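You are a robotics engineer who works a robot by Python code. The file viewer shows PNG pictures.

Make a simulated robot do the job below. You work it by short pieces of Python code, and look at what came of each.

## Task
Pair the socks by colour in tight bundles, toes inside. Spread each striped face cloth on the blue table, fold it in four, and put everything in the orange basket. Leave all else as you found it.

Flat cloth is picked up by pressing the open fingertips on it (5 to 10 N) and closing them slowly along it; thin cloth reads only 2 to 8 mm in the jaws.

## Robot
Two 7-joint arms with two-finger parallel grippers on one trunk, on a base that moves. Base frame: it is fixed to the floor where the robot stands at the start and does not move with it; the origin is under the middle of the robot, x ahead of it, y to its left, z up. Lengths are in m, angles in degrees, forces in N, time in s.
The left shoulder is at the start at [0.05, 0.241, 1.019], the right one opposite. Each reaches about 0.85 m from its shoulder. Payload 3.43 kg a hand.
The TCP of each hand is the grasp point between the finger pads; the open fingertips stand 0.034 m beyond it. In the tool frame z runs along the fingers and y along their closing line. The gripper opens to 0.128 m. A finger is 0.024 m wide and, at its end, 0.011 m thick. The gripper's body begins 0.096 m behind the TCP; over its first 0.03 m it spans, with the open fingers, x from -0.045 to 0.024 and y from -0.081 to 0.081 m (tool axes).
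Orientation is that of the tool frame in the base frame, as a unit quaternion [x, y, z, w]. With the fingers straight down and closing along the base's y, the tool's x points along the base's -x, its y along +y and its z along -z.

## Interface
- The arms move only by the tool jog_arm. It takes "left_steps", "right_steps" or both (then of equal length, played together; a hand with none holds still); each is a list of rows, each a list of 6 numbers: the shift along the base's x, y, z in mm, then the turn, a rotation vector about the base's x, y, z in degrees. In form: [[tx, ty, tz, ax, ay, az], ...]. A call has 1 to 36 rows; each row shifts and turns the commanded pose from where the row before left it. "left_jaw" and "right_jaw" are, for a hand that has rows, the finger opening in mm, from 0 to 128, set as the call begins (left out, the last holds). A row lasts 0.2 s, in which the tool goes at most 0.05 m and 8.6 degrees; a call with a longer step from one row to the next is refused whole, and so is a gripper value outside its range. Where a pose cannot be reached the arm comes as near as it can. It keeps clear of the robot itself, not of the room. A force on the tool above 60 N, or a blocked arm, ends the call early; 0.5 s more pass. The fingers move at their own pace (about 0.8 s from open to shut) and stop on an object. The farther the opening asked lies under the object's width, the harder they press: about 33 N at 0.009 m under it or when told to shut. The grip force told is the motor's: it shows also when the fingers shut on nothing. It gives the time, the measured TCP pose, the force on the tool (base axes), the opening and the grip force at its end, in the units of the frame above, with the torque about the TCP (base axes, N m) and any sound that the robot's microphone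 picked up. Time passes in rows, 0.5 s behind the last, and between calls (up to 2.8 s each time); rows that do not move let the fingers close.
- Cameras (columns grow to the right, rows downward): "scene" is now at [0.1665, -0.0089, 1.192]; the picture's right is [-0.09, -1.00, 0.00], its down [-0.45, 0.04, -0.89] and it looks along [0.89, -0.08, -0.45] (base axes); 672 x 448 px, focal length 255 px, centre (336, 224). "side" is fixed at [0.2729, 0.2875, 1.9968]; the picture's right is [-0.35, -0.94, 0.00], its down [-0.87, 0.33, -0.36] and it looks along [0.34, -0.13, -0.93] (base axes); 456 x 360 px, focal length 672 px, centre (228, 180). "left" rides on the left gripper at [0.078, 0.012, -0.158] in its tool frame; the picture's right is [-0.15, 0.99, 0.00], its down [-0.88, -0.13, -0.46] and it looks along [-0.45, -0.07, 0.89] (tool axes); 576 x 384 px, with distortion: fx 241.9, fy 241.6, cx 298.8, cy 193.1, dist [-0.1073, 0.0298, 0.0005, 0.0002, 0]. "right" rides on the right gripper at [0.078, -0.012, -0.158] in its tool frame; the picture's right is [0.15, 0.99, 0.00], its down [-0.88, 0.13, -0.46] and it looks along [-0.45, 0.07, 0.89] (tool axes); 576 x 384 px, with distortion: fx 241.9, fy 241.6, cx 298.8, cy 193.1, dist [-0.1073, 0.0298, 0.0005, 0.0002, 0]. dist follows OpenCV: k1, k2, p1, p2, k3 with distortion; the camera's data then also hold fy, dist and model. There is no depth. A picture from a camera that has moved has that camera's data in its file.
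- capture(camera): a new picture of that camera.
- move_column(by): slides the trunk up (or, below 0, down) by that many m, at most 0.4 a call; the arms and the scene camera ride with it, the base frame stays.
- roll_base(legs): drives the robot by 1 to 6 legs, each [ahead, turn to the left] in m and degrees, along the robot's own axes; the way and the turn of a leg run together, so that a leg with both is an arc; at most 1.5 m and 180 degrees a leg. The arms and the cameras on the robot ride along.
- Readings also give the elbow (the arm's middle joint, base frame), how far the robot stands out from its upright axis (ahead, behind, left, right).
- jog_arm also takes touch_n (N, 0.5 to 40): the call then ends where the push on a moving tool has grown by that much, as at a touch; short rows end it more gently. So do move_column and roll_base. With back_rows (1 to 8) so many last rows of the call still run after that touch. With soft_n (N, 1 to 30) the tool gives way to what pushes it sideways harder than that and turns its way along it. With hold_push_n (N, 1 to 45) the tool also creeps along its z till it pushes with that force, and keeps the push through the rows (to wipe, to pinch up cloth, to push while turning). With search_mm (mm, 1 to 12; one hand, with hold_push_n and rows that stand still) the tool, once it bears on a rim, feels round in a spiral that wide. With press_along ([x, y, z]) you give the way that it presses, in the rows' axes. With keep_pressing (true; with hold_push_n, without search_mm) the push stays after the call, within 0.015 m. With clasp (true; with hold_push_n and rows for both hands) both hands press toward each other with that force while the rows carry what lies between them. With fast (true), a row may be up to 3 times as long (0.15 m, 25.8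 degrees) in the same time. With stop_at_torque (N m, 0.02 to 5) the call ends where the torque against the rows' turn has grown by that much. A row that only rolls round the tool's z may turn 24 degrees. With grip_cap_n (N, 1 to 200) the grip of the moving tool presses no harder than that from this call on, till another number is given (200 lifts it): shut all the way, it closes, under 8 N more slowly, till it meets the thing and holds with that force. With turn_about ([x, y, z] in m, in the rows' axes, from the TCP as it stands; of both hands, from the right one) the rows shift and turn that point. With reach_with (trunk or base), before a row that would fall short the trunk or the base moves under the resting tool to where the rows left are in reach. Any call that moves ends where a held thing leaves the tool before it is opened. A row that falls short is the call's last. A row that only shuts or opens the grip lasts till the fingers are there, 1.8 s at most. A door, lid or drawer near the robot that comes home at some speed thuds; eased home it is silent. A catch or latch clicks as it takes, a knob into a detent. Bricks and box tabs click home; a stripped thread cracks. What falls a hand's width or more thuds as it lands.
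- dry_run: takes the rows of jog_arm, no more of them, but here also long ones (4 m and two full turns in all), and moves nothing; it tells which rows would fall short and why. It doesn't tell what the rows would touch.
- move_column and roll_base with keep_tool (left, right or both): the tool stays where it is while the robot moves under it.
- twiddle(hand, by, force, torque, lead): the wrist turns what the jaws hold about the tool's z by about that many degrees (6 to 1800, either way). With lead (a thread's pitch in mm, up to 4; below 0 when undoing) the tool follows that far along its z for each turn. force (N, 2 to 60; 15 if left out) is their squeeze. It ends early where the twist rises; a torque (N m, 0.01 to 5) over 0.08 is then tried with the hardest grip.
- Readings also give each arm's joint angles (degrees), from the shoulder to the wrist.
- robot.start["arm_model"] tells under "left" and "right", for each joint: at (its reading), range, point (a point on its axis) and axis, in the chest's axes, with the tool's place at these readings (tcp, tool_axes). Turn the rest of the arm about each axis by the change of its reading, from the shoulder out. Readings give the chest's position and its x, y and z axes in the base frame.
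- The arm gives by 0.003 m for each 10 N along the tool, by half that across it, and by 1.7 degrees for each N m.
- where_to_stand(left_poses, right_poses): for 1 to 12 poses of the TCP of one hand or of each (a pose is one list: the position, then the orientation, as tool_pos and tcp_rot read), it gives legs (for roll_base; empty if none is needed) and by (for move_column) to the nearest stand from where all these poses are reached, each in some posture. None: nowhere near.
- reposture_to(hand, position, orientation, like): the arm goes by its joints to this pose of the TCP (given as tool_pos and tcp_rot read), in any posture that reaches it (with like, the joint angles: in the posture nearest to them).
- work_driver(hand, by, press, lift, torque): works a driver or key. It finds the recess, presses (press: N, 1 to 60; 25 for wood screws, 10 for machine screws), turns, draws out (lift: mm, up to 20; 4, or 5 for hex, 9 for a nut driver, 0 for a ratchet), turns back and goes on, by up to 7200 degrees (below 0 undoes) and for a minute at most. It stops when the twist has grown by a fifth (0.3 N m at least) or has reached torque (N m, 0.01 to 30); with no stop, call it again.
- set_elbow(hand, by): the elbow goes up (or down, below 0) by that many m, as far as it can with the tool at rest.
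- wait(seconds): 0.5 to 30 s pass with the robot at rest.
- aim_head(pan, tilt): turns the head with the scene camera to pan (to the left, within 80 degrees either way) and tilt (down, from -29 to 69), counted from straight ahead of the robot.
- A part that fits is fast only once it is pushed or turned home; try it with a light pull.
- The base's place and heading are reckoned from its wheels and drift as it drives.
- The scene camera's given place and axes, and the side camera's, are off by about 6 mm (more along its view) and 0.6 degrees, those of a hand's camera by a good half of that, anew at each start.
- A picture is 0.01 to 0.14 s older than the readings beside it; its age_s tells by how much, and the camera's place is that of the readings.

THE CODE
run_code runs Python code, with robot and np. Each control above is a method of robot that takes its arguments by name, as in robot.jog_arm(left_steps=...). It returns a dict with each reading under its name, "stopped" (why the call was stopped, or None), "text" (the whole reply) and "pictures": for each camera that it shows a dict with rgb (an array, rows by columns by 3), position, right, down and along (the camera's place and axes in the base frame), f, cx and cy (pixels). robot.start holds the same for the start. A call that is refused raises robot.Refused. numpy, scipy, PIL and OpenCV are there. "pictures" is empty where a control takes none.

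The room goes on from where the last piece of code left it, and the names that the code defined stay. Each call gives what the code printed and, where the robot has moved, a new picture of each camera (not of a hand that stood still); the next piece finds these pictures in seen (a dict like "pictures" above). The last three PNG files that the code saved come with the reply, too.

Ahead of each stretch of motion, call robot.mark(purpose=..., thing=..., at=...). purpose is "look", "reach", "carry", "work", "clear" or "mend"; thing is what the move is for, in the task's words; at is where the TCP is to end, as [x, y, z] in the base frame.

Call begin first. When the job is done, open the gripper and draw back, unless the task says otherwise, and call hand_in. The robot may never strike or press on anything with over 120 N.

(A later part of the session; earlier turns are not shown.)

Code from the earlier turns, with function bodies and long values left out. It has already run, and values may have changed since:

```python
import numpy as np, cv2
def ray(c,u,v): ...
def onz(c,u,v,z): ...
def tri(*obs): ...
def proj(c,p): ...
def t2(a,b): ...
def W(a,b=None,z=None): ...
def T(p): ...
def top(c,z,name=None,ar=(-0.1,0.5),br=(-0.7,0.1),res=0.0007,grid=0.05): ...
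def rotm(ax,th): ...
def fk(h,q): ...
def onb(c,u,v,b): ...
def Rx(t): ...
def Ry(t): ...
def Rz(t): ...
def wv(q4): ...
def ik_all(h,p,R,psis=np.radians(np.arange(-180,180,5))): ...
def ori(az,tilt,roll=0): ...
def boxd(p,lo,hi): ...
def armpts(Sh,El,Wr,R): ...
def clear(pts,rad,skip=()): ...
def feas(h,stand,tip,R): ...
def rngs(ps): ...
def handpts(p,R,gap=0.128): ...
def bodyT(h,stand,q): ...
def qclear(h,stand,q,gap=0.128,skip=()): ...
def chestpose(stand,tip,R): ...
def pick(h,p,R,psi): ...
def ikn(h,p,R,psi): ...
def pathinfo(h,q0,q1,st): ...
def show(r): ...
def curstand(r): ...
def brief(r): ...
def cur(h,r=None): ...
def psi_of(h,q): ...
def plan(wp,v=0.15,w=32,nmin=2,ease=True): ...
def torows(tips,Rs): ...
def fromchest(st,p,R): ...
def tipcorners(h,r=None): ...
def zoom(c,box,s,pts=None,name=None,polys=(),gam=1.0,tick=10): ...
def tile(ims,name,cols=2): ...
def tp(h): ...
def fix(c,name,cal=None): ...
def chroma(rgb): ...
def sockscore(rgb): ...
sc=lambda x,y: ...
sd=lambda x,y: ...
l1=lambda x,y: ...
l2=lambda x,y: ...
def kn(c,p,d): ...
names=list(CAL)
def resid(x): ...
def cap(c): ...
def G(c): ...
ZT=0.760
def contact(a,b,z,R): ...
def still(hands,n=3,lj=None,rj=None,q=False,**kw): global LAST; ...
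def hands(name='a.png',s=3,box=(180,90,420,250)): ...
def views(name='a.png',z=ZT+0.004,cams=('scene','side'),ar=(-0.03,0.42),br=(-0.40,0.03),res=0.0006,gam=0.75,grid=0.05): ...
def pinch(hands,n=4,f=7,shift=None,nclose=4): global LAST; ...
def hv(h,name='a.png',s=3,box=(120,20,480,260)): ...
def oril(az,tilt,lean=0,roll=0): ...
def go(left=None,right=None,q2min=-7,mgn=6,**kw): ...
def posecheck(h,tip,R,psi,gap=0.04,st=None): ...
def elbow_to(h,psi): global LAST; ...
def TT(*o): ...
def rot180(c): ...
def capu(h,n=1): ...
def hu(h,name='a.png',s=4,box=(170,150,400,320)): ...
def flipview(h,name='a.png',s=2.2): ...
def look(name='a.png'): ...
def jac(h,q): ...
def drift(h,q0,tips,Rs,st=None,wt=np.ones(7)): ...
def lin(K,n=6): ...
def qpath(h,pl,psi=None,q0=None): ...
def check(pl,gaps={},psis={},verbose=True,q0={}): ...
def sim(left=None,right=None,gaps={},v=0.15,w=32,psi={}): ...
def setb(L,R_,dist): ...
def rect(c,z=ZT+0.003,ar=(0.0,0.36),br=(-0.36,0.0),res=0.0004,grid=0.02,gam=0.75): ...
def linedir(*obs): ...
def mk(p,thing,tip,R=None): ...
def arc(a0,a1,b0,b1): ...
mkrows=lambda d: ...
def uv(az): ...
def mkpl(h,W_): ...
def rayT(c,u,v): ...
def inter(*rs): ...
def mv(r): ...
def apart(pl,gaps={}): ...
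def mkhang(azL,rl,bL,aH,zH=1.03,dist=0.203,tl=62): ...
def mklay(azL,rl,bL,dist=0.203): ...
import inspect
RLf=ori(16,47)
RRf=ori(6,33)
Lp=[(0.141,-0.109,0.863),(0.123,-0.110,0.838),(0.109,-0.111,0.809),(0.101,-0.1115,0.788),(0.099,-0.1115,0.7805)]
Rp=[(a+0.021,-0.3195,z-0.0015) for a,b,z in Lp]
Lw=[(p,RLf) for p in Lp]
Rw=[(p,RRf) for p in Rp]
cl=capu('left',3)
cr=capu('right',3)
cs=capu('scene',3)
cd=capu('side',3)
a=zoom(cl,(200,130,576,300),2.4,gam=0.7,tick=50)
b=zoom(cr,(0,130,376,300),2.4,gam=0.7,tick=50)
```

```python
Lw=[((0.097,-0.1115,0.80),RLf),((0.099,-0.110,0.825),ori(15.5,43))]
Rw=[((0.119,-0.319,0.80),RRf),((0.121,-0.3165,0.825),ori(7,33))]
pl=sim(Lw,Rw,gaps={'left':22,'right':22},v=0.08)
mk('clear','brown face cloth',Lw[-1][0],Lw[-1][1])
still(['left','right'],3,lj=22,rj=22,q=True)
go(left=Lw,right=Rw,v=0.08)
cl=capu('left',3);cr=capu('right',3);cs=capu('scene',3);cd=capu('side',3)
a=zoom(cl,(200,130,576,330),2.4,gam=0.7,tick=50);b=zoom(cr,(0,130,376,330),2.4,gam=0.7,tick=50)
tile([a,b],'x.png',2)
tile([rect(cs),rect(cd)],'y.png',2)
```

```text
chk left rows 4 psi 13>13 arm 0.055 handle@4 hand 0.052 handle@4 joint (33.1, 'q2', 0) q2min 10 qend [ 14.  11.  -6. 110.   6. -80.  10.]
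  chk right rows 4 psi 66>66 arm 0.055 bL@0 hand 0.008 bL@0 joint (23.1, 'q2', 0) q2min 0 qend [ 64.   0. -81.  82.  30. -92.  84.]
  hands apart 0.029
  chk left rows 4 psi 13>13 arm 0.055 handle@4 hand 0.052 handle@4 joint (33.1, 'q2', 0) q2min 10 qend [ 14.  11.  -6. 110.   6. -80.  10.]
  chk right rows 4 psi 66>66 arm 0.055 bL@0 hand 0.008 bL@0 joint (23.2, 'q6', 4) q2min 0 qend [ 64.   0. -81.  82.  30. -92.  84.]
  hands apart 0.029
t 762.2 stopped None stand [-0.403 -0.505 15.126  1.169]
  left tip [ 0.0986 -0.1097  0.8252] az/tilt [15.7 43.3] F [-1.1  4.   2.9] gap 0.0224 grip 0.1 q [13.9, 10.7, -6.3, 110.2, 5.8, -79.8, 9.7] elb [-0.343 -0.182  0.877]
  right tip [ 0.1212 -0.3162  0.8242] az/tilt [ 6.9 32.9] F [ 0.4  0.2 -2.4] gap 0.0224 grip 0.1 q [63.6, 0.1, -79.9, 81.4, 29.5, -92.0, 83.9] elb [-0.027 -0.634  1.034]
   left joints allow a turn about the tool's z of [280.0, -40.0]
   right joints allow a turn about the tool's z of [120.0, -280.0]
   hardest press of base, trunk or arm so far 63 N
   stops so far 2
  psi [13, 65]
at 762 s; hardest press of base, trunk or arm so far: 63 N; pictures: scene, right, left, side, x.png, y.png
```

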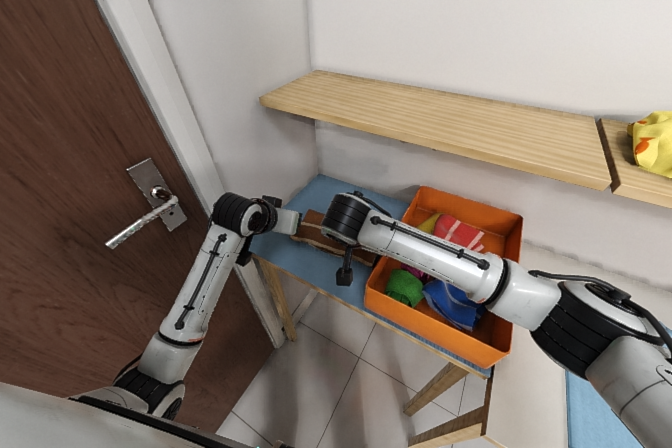

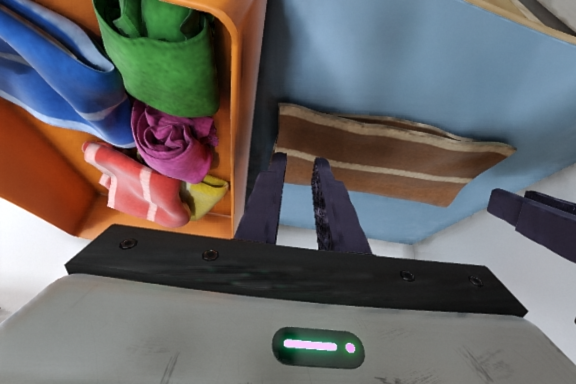

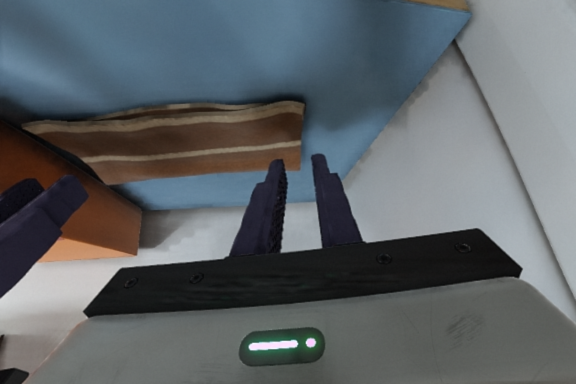

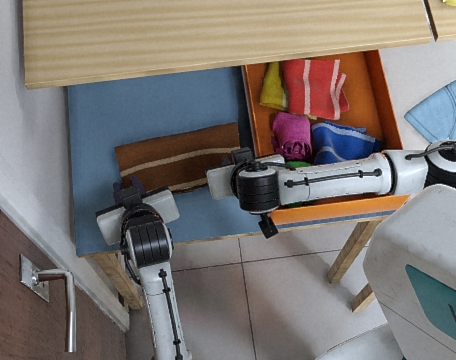

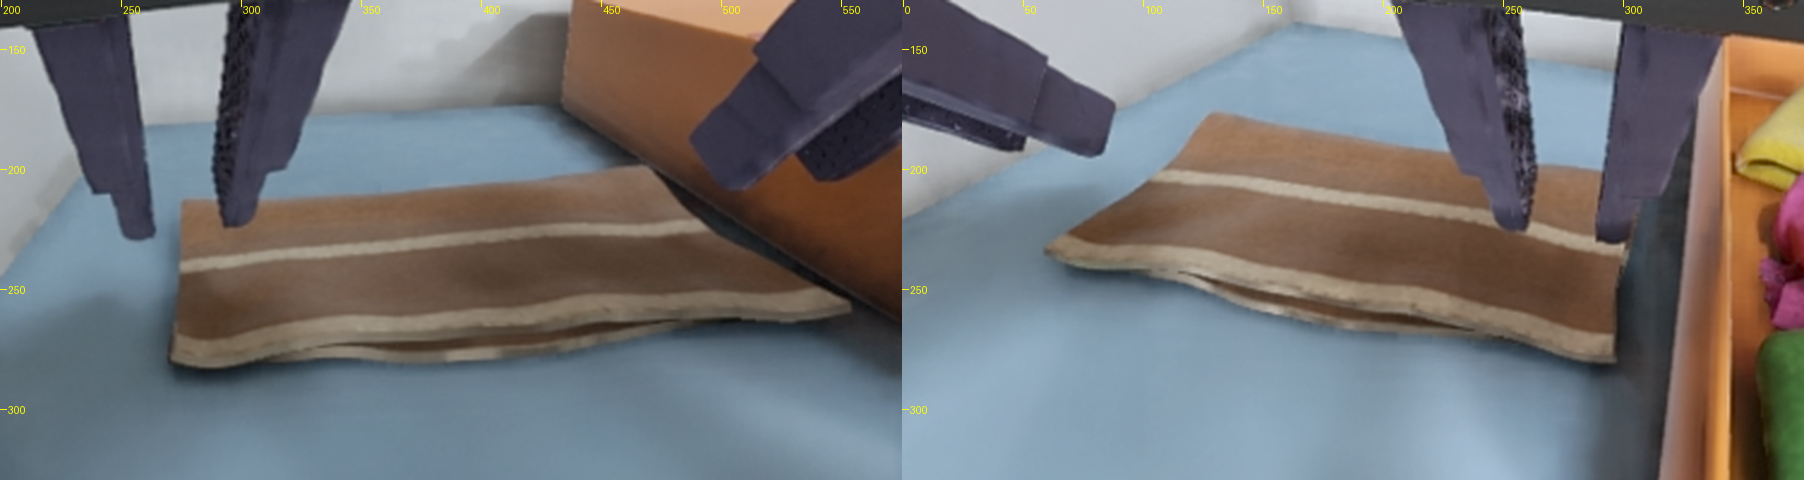

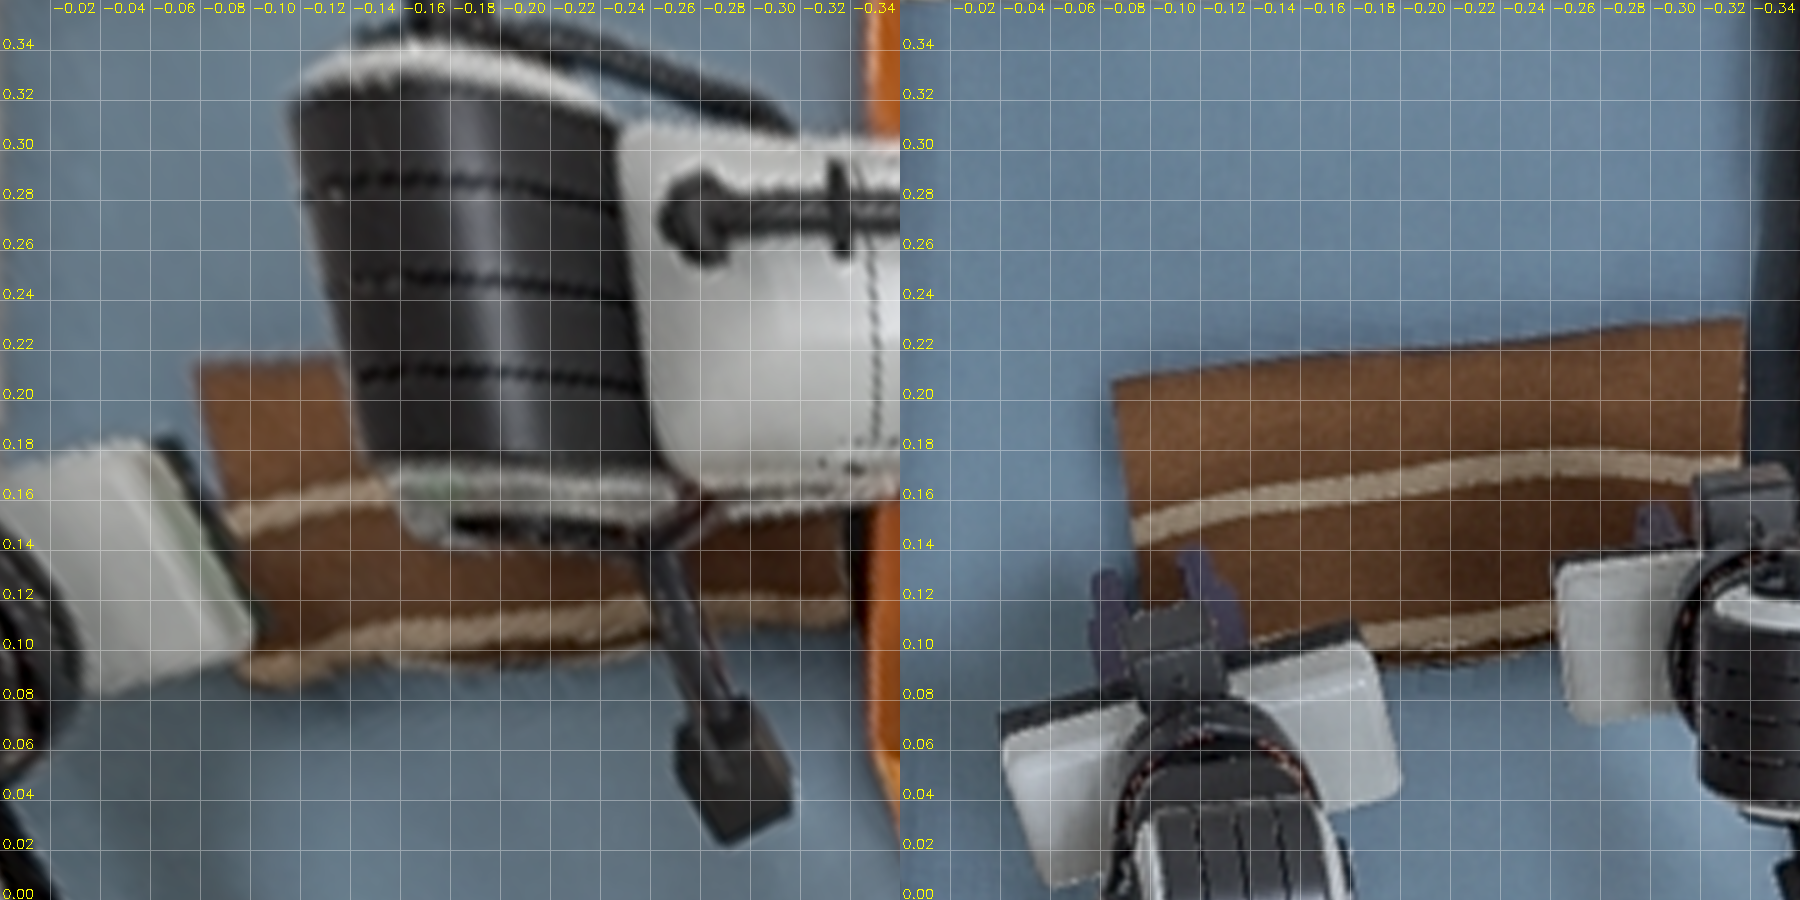

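```python
for nm,p,q in [('near L',(270.5,278),(59,233)),('far L',(275,213),(129,176.5)),('stripe L',(274,240),(106,203)),('near R',(553,256),(296,278)),('stripe R',(494,223),(299,234))]:
    print(nm,TT((cl,*p),(cr,*q)))
RL=oril(14,28,-4.5)
c0=contact(0.141,-0.110,0.7665,RL)
Lw=[((0.118,-0.108,0.83),oril(15,36,-2)),(c0+[-0.004,0,0.035],RL),(c0+[0,0,0.004],RL)]
Rw=[((0.135,-0.315,0.86),ori(9,35)),((0.175,-0.37,0.92),ori(17,45)),((0.15,-0.45,0.935),ori(25,55))]
pl=sim(Lw,Rw,gaps={'left':44,'right':22},v=0.15)
print(c0)
```

```text
near L (array([ 0.0752, -0.1039,  0.7768]), [0.0001, 0.0001])
far L (array([ 0.1922, -0.0887,  0.7815]), [0.0003, 0.0003])
stripe L (array([ 0.1419, -0.0952,  0.7712]), [0.001, 0.001])
near R (array([ 0.1041, -0.341 ,  0.774 ]), [0.001, 0.001])
stripe R (array([ 0.1652, -0.3339,  0.773 ]), [0.0007, 0.0007])
  chk left rows 9 psi 13>11 arm 0.030 handle@6 hand 0.040 wall@6 joint (25.7, 'q6', 5) q2min 8 qend [ 31.   8.  -6.  82.  13. -84.   5.]
  chk right rows 9 psi 65>76 arm 0.086 shelf@5 hand 0.014 bL@0 joint (17.9, 'q4', 9) q2min 0 qend [ 65.  40. -80. 126.  18. -80.  76.]
  hands apart 0.031
[ 0.1499 -0.1074  0.7714]
at 762 s; hardest press of base, trunk or arm so far: 63 N; pictures: none, as the robot has not moved
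```

```python
c0=contact(0.139,-0.1115,0.7665,RL)
Lw=[((0.118,-0.108,0.83),oril(15,36,-2)),(c0+[-0.004,0,0.035],RL),(c0+[0,0,0.012],RL)]
mk('reach','brown face cloth',c0,RL)
go(left=Lw,right=Rw,lj=44,v=0.15)
cl=capu('left',3);cs=capu('scene',3);cd=capu('side',3)
a=zoom(cl,(170,120,576,330),3,gam=0.7,tick=50,name='x.png')
tile([rect(cs),rect(cd)],'y.png',2)
```

```text
chk left rows 9 psi 13>11 arm 0.031 handle@6 hand 0.041 wall@6 joint (25.5, 'q6', 5) q2min 8 qend [ 32.   8.  -6.  83.  13. -86.   6.]
  chk right rows 9 psi 65>76 arm 0.086 shelf@5 hand 0.014 bL@0 joint (17.9, 'q4', 9) q2min 0 qend [ 65.  40. -80. 126.  18. -80.  76.]
  hands apart 0.031
t 764.5 stopped None stand [-0.403 -0.505 15.126  1.169]
  left tip [ 0.1482 -0.1092  0.7831] az/tilt [ 6.1 28.2] F [0.6 1.6 2.4] gap 0.0445 grip 0.0 q [31.6, 8.1, -6.2, 83.1, 12.7, -85.6, 6.0] elb [-0.257 -0.173  0.918]
  right tip [ 0.1495 -0.4505  0.9353] az/tilt [25.2 54.8] F [ 0.7  2.3 -1.9] gap 0.0224 grip 0.0 q [65.7, 40.1, -80.7, 126.2, 18.3, -79.9, 76.0] elb [-0.023 -0.844  1.069]
   left joints allow a turn about the tool's z of [210.0, -120.0]
   right joints allow a turn about the tool's z of [160.0, -310.0]
   hardest press of base, trunk or arm so far 63 N
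   stops so far 2
  psi [11, 77]
at 764 s; hardest press of base, trunk or arm so far: 63 N; pictures: scene, right, left, side, x.png, y.png
```

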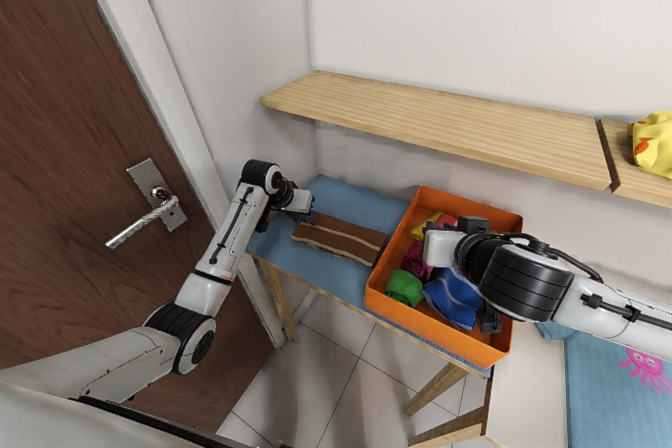

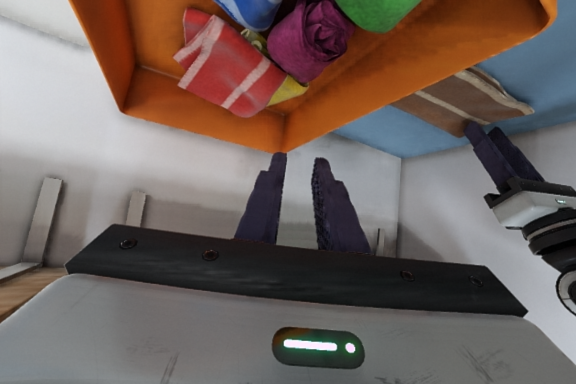

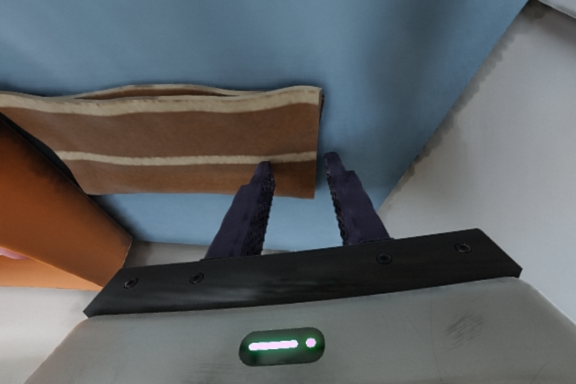

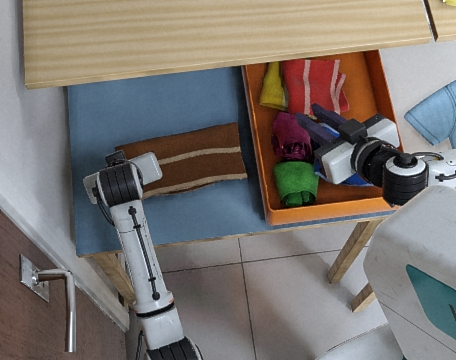

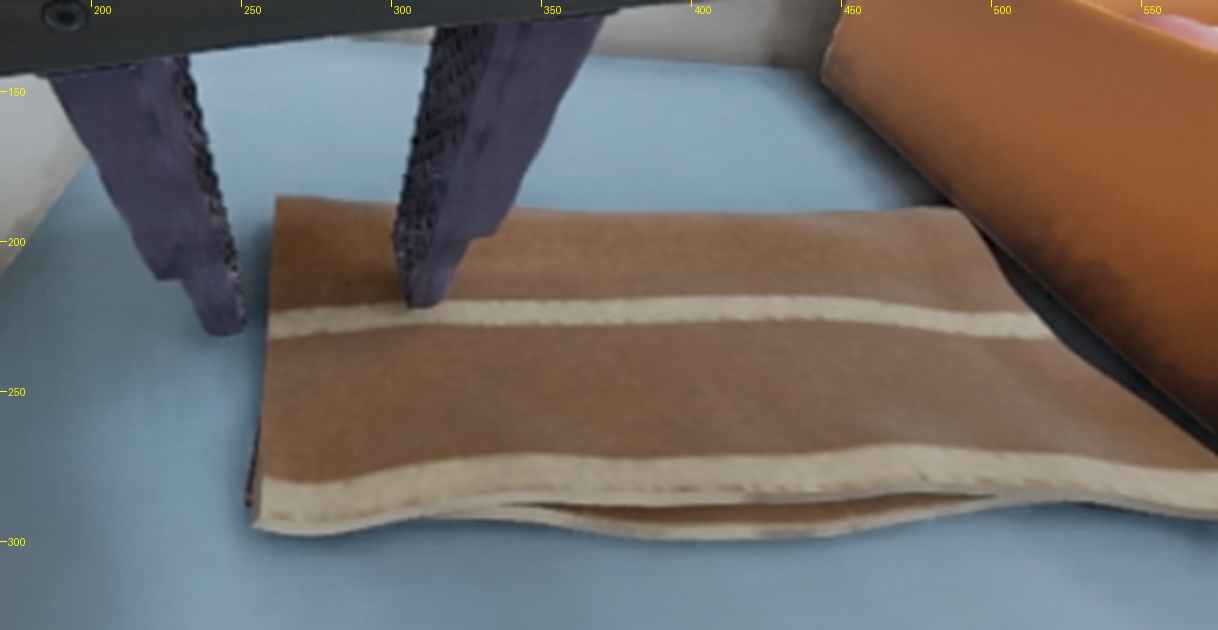

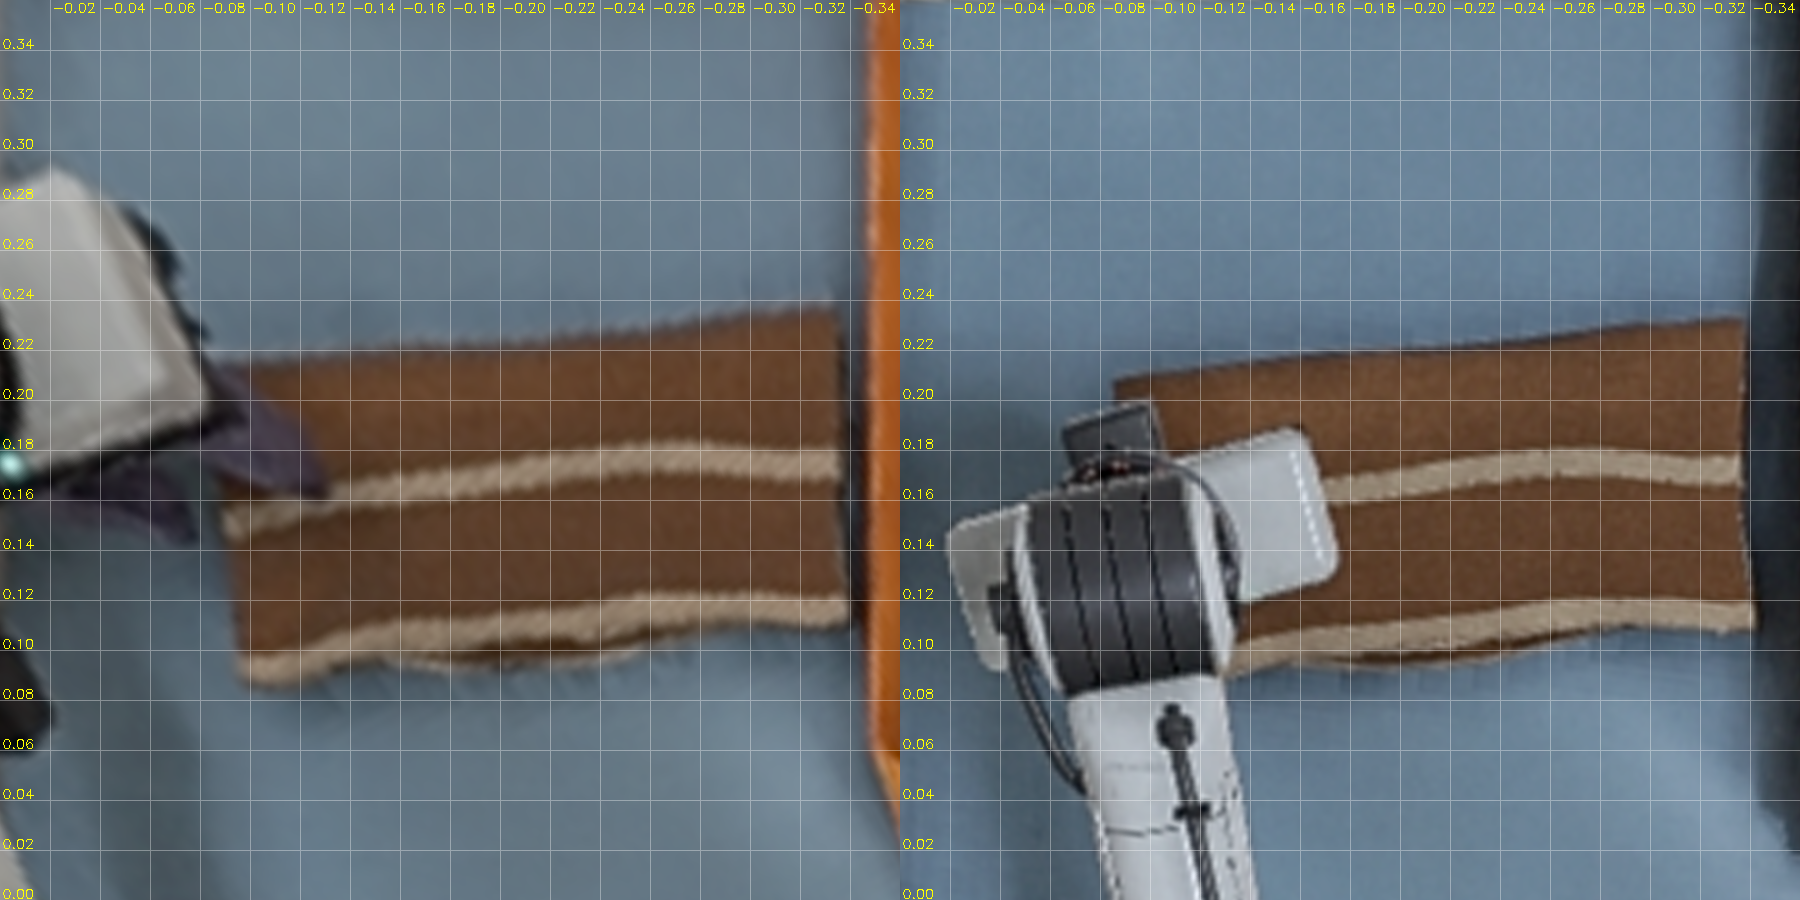

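```python
c0=contact(0.142,-0.1112,0.7665,RL)
mk('reach','brown face cloth',c0,RL)
go(left=[(c0,RL)],v=0.05,quiet=True)
pinch(['left'],n=4,f=9,shift={'left':-0.010*RL[:,1]*[1,1,0]},nclose=8)
cl=capu('left',3);cs=capu('scene',3)
a=zoom(cl,(170,120,576,330),3,gam=0.7,tick=50,name='x.png')
```

```text
pressed [('left', array([ 0.1511, -0.1086,  0.7684]), 6.7)]
t 768.6 stopped None stand [-0.404 -0.506 15.126  1.169]
  left tip [ 0.1547 -0.1183  0.7693] az/tilt [ 4.9 29. ] F [0.7 1.4 8.9] gap 0.0075 grip 25.4 q [31.0, 7.1, -6.7, 81.0, 12.5, -82.3, 6.2] elb [-0.257 -0.178  0.915]
  right tip [ 0.149  -0.4506  0.9357] az/tilt [25.2 54.8] F [ 0.7  2.7 -2.7] gap 0.0224 grip 0.1 q [65.7, 39.9, -80.7, 126.2, 18.4, -80.0, 76.0] elb [-0.022 -0.843  1.069]
   left joints allow a turn about the tool's z of [220.0, -120.0]
   hardest press of base, trunk or arm so far 63 N
   stops so far 2
at 769 s; hardest press of base, trunk or arm so far: 63 N; pictures: scene, left, side, x.png
```

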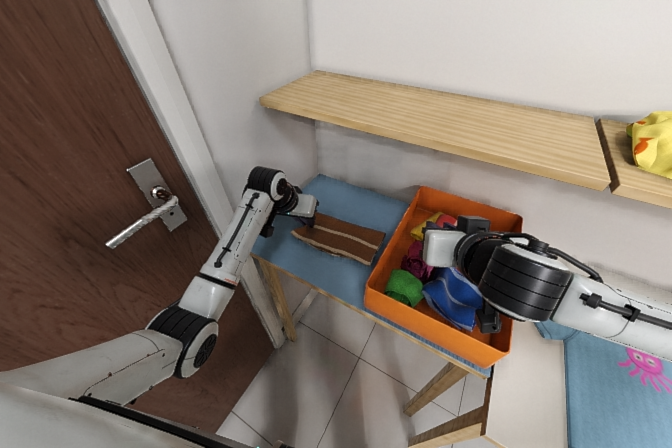

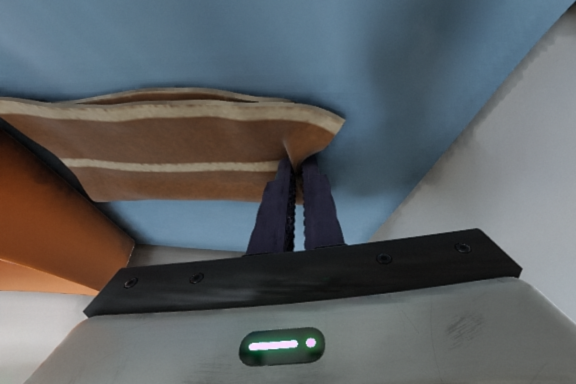

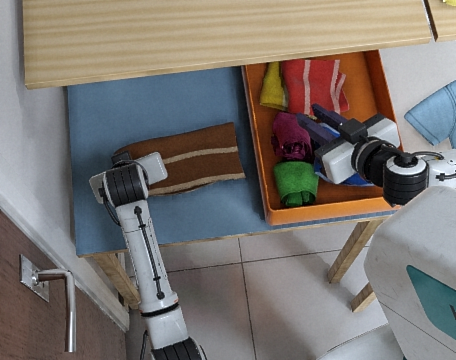

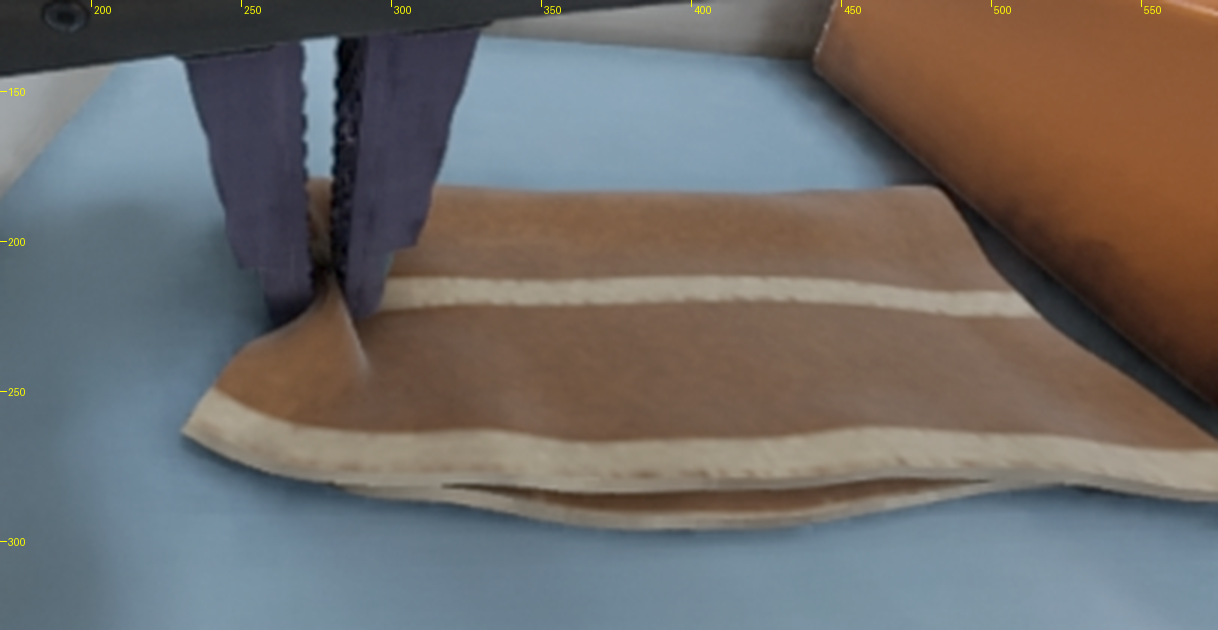

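```python
t0,R0=cur('left')
mk('work','brown face cloth',(0.178,-0.315,0.787),oril(-4,29,14))
go(left=[(t0+[0.001,-0.012,0.036],oril(13,28.5,-3))],v=0.06)
cl=capu('left',3);cs=capu('scene',3);cr=capu('right',3);cd=capu('side',3)
a=zoom(cl,(170,120,576,350),3,gam=0.7,tick=50,name='x.png')
u=proj(cs,W(np.array([0.15,-0.16,0.78])))[0];v=proj(cr,W(np.array([0.15,-0.16,0.78])))[0]
tile([zoom(cs,(u[0]-50,u[1]-40,u[0]+70,u[1]+45),7,gam=0.7),zoom(cr,(v[0]-70,v[1]-50,v[0]+90,v[1]+60),5.3,gam=0.7)],'y.png',2)
```

```text
chk left rows 6 psi 10>1 arm 0.041 handle@0 hand 0.050 wall@0 joint (23.5, 'q2', 6) q2min 1 qend [ 10.   1.  -4. 100.  -2. -53.  20.]
  hands apart 0.206
t 770.8 stopped None stand [-0.403 -0.506 15.12   1.169]
  left tip [ 0.1549 -0.1304  0.7992] az/tilt [13.8 56.7] F [0.  2.1 2. ] gap 0.0071 grip 24.5 q [9.8, 0.7, -4.2, 99.7, -1.9, -52.9, 20.3] elb [-0.348 -0.238  0.867]
  right tip [ 0.1494 -0.4503  0.9355] az/tilt [25.2 54.8] F [ 0.9  1.9 -1.7] gap 0.0224 grip 0.1 q [65.7, 39.9, -80.7, 126.2, 18.4, -80.0, 76.0] elb [-0.022 -0.843  1.069]
   left joints allow a turn about the tool's z of [320.0, -10.0]
   hardest press of base, trunk or arm so far 63 N
   stops so far 2
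  psi [2, 77]
at 771 s; hardest press of base, trunk or arm so far: 63 N; pictures: scene, left, side, x.png, y.png
```

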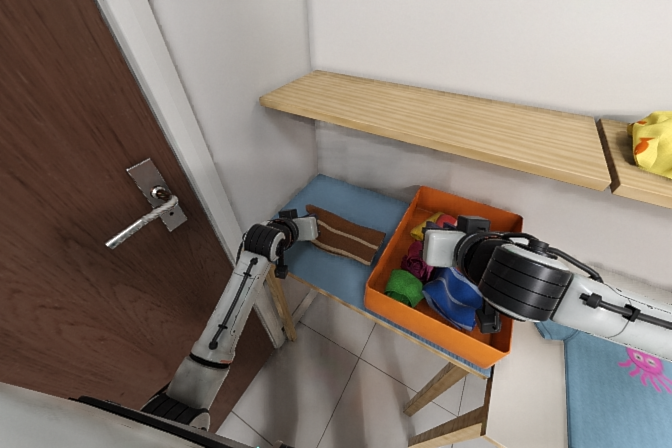

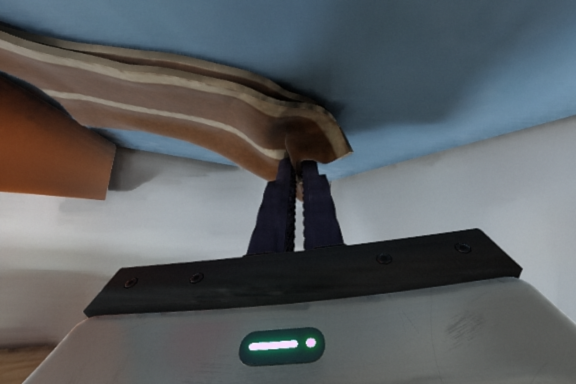

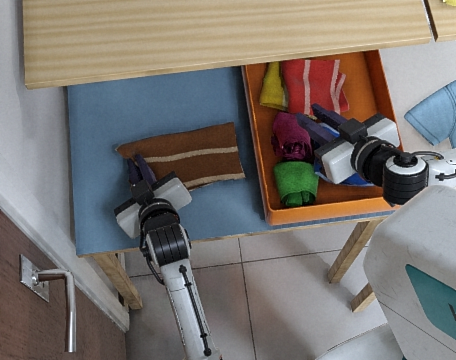

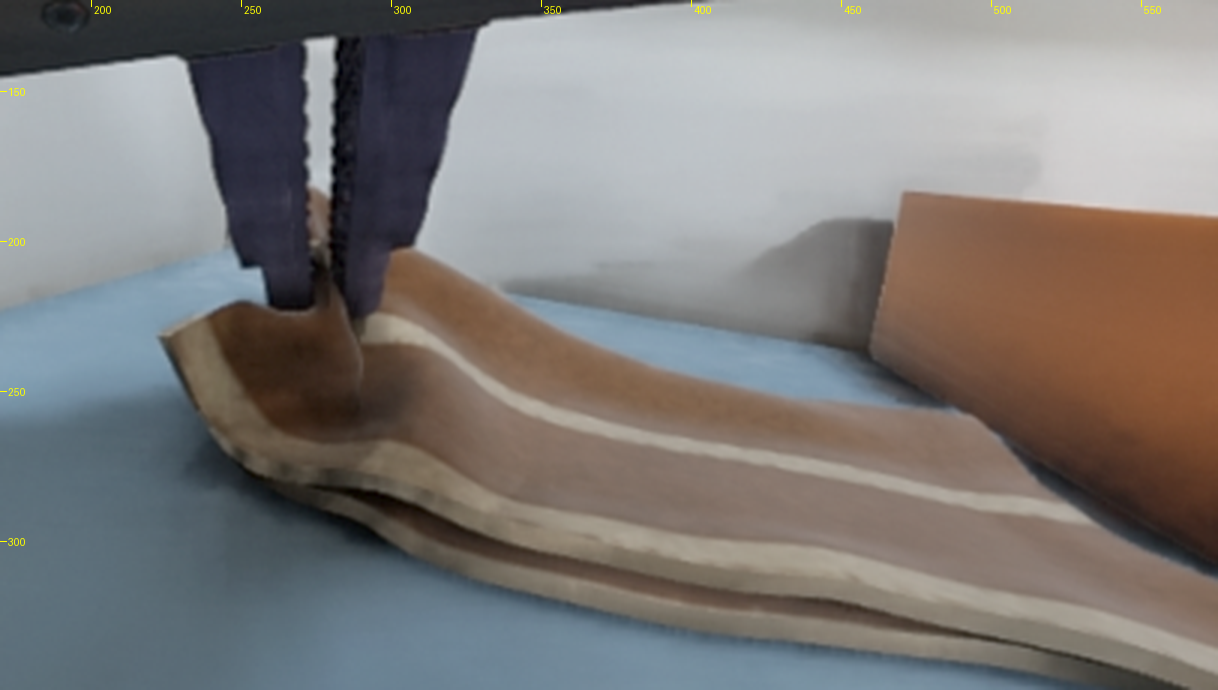

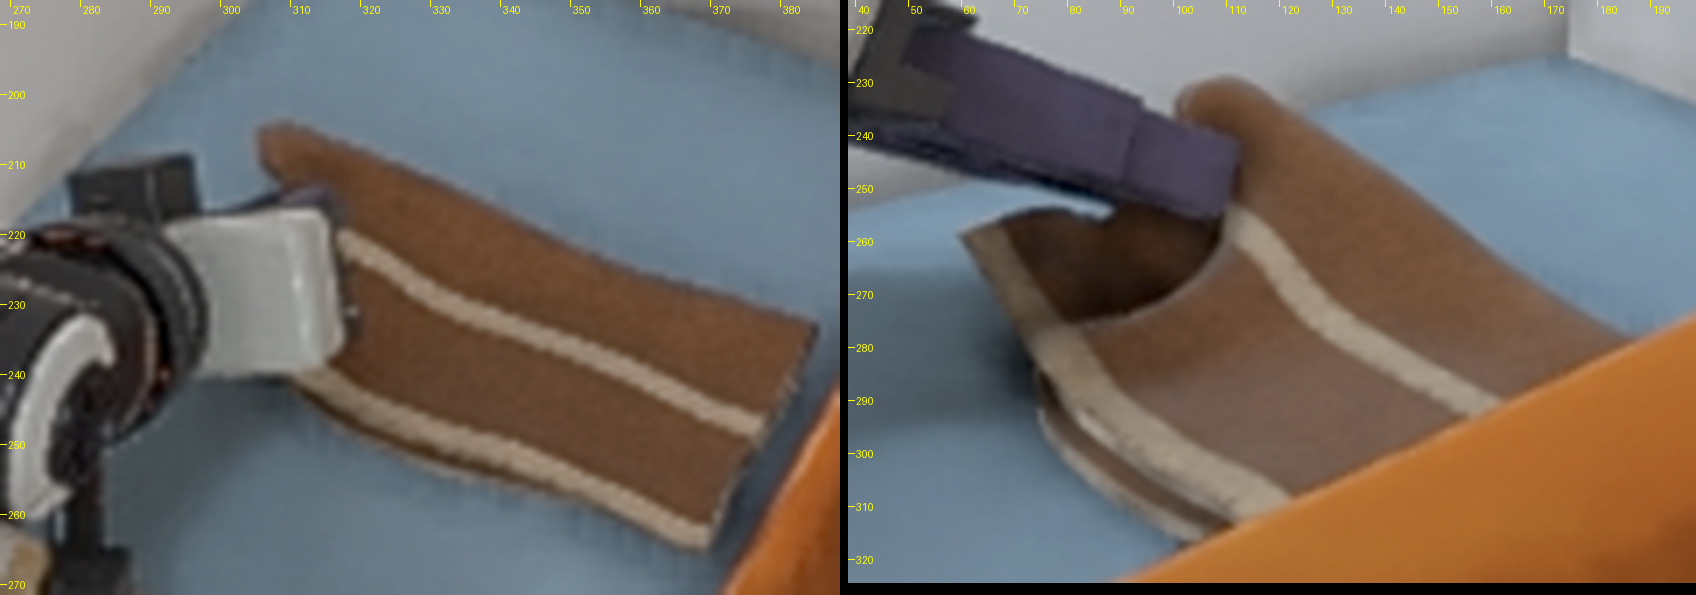

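```python
import types
for n,f in list(globals().items()):
    if isinstance(f,types.FunctionType):
        def names(co):
            s=set(co.co_names)
            for c in co.co_consts:
                if isinstance(c,types.CodeType): s|=names(c)
            return s
        hit=names(f.__code__)&{'R0','t0','c0','a','b','u','v','p','q','z','f','n','nm','cl','cr','cs','cd','Lp','Rp','RL','RLf','RRf','pl','Lw','Rw'}
        if hit: print(n,hit)
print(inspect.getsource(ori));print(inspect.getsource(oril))
print(RLf.round(4),RRf.round(4),RL.round(4))
```

```text
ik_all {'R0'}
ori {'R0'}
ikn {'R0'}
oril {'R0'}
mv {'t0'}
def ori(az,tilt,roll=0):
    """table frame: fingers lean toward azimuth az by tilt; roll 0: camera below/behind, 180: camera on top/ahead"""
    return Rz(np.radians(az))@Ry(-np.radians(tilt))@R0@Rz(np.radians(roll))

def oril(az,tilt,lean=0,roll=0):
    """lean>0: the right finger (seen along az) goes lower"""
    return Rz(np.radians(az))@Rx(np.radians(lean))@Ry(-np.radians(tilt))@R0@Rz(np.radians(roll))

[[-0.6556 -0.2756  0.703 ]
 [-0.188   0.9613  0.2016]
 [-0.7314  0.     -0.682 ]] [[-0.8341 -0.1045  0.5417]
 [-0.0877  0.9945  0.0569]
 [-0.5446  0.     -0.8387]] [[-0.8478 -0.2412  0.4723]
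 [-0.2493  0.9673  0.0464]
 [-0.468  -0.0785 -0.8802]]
at 771 s; hardest press of base, trunk or arm so far: 63 N; pictures: none, as the robot has not moved
```

```python
R0=np.diag([-1.,1,-1])
print(np.abs(ori(16,47)-RLf).max(),np.abs(oril(14,28,-4.5)-RL).max())
cd=capu('side',3)
tile([rect(cs),rect(cd)],'y.png',2)
aa=lambda b_:0.1545+0.027*(-0.12-b_)/0.19
Lw=[((aa(-0.158),-0.158,0.830),oril(10,40,0)),((aa(-0.21),-0.208,0.847),oril(5,32,5)),((aa(-0.258),-0.254,0.836),oril(1,31,9)),((aa(-0.29),-0.284,0.812),oril(-2,30,12))]
pl=sim(Lw,None,gaps={'left':7,'right':22},v=0.08)
go(left=Lw,v=0.08,dry=True)
```

```text
0.0 0.0
  chk left rows 14 psi 2>13 arm 0.078 shelf@11 hand 0.046 bL@14 joint (17.8, 'q2', 14) q2min -5 qend [ 35.  -5. -29.  83.  -4. -89.   9.]
  hands apart 0.035
  left q2 min -5.2 margins [ 76.  18. 118.  44. 159.  22. 152.]
  chk left rows 14 psi 2>13 arm 0.078 shelf@11 hand 0.046 bL@14 joint (17.8, 'q2', 14) q2min -5 qend [ 35.  -5. -29.  83.  -4. -89.   9.]
  hands apart 0.034
  dry: every row is in reach
at 771 s; hardest press of base, trunk or arm so far: 63 N; pictures: scene, side, y.png
```

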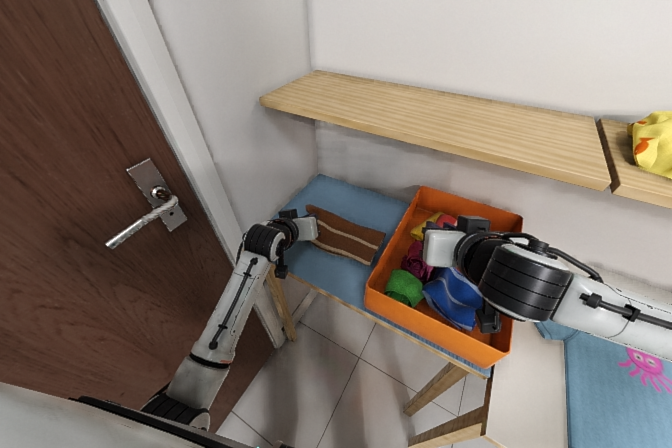

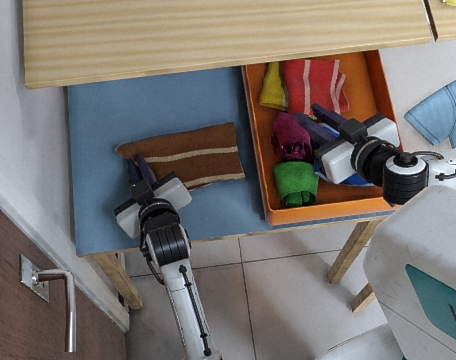

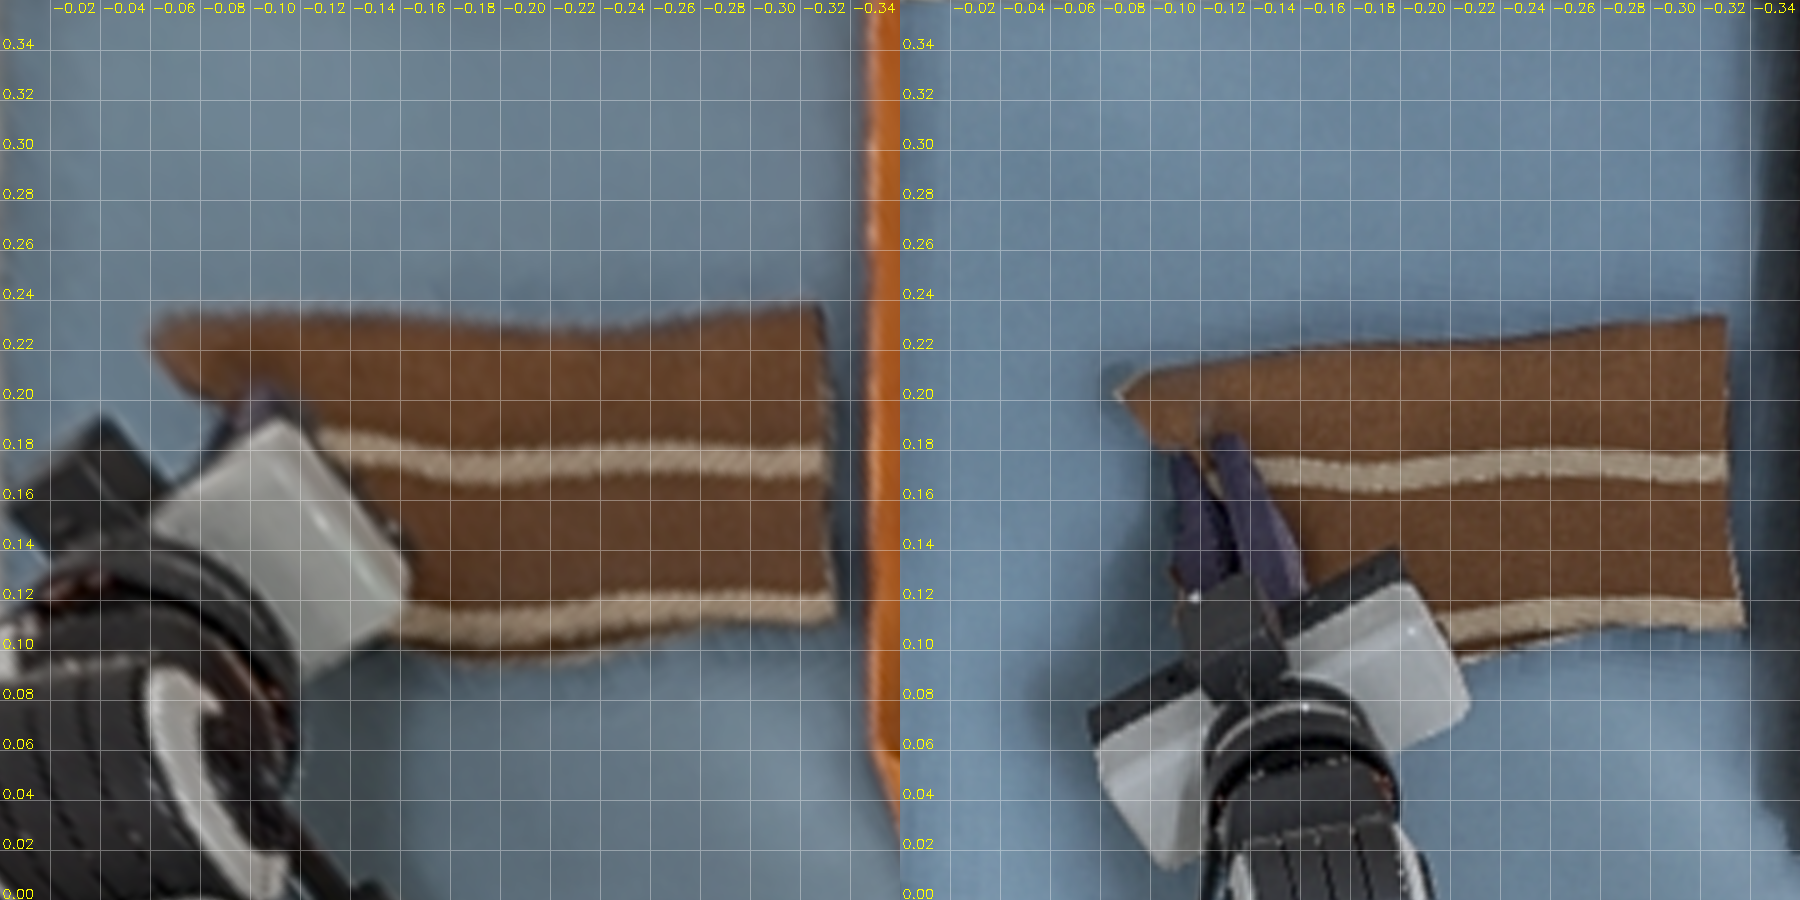

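```python
aa=lambda b_:0.1545+0.022*(-0.12-b_)/0.19
Lw=[((aa(-0.156),-0.156,0.830),oril(10,38,0)),((aa(-0.206),-0.206,0.847),oril(4,31,5)),((aa(-0.254),-0.254,0.836),oril(0,31,9)),((aa(-0.286),-0.286,0.811),oril(-3,30,12))]
mk('work','brown face cloth',(0.176,-0.31,0.787),oril(-5,29,14))
go(left=Lw,v=0.08)
cl=capu('left',3);cs=capu('scene',3);cr=capu('right',3);cd=capu('side',3)
zoom(cl,(100,120,476,350),3,gam=0.7,tick=50,name='x.png')
tile([rect(cs),rect(cd)],'y.png',2)
```

```text
chk left rows 15 psi 2>13 arm 0.077 handle@3 hand 0.045 bL@15 joint (18.4, 'q2', 15) q2min -5 qend [ 34.  -5. -29.  85.  -4. -89.   8.]
  hands apart 0.034
t 774.7 stopped None stand [-0.403 -0.505 15.12   1.169]
  left tip [ 0.1739 -0.2865  0.8115] az/tilt [17.  32.1] F [0.8 2.8 0.1] gap 0.0061 grip 29.3 q [34.0, -5.0, -29.2, 84.8, -4.2, -89.4, 8.3] elb [-0.227 -0.246  0.924]
  right tip [ 0.1494 -0.4502  0.9355] az/tilt [25.2 54.8] F [ 0.8  1.8 -1.7] gap 0.0224 grip 0.0 q [65.7, 39.9, -80.7, 126.2, 18.4, -80.0, 76.0] elb [-0.022 -0.843  1.069]
   left joints allow a turn about the tool's z of [250.0, -60.0]
   hardest press of base, trunk or arm so far 63 N
   stops so far 2
  psi [13, 77]
at 775 s; hardest press of base, trunk or arm so far: 63 N; pictures: scene, left, side, x.png, y.png
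```

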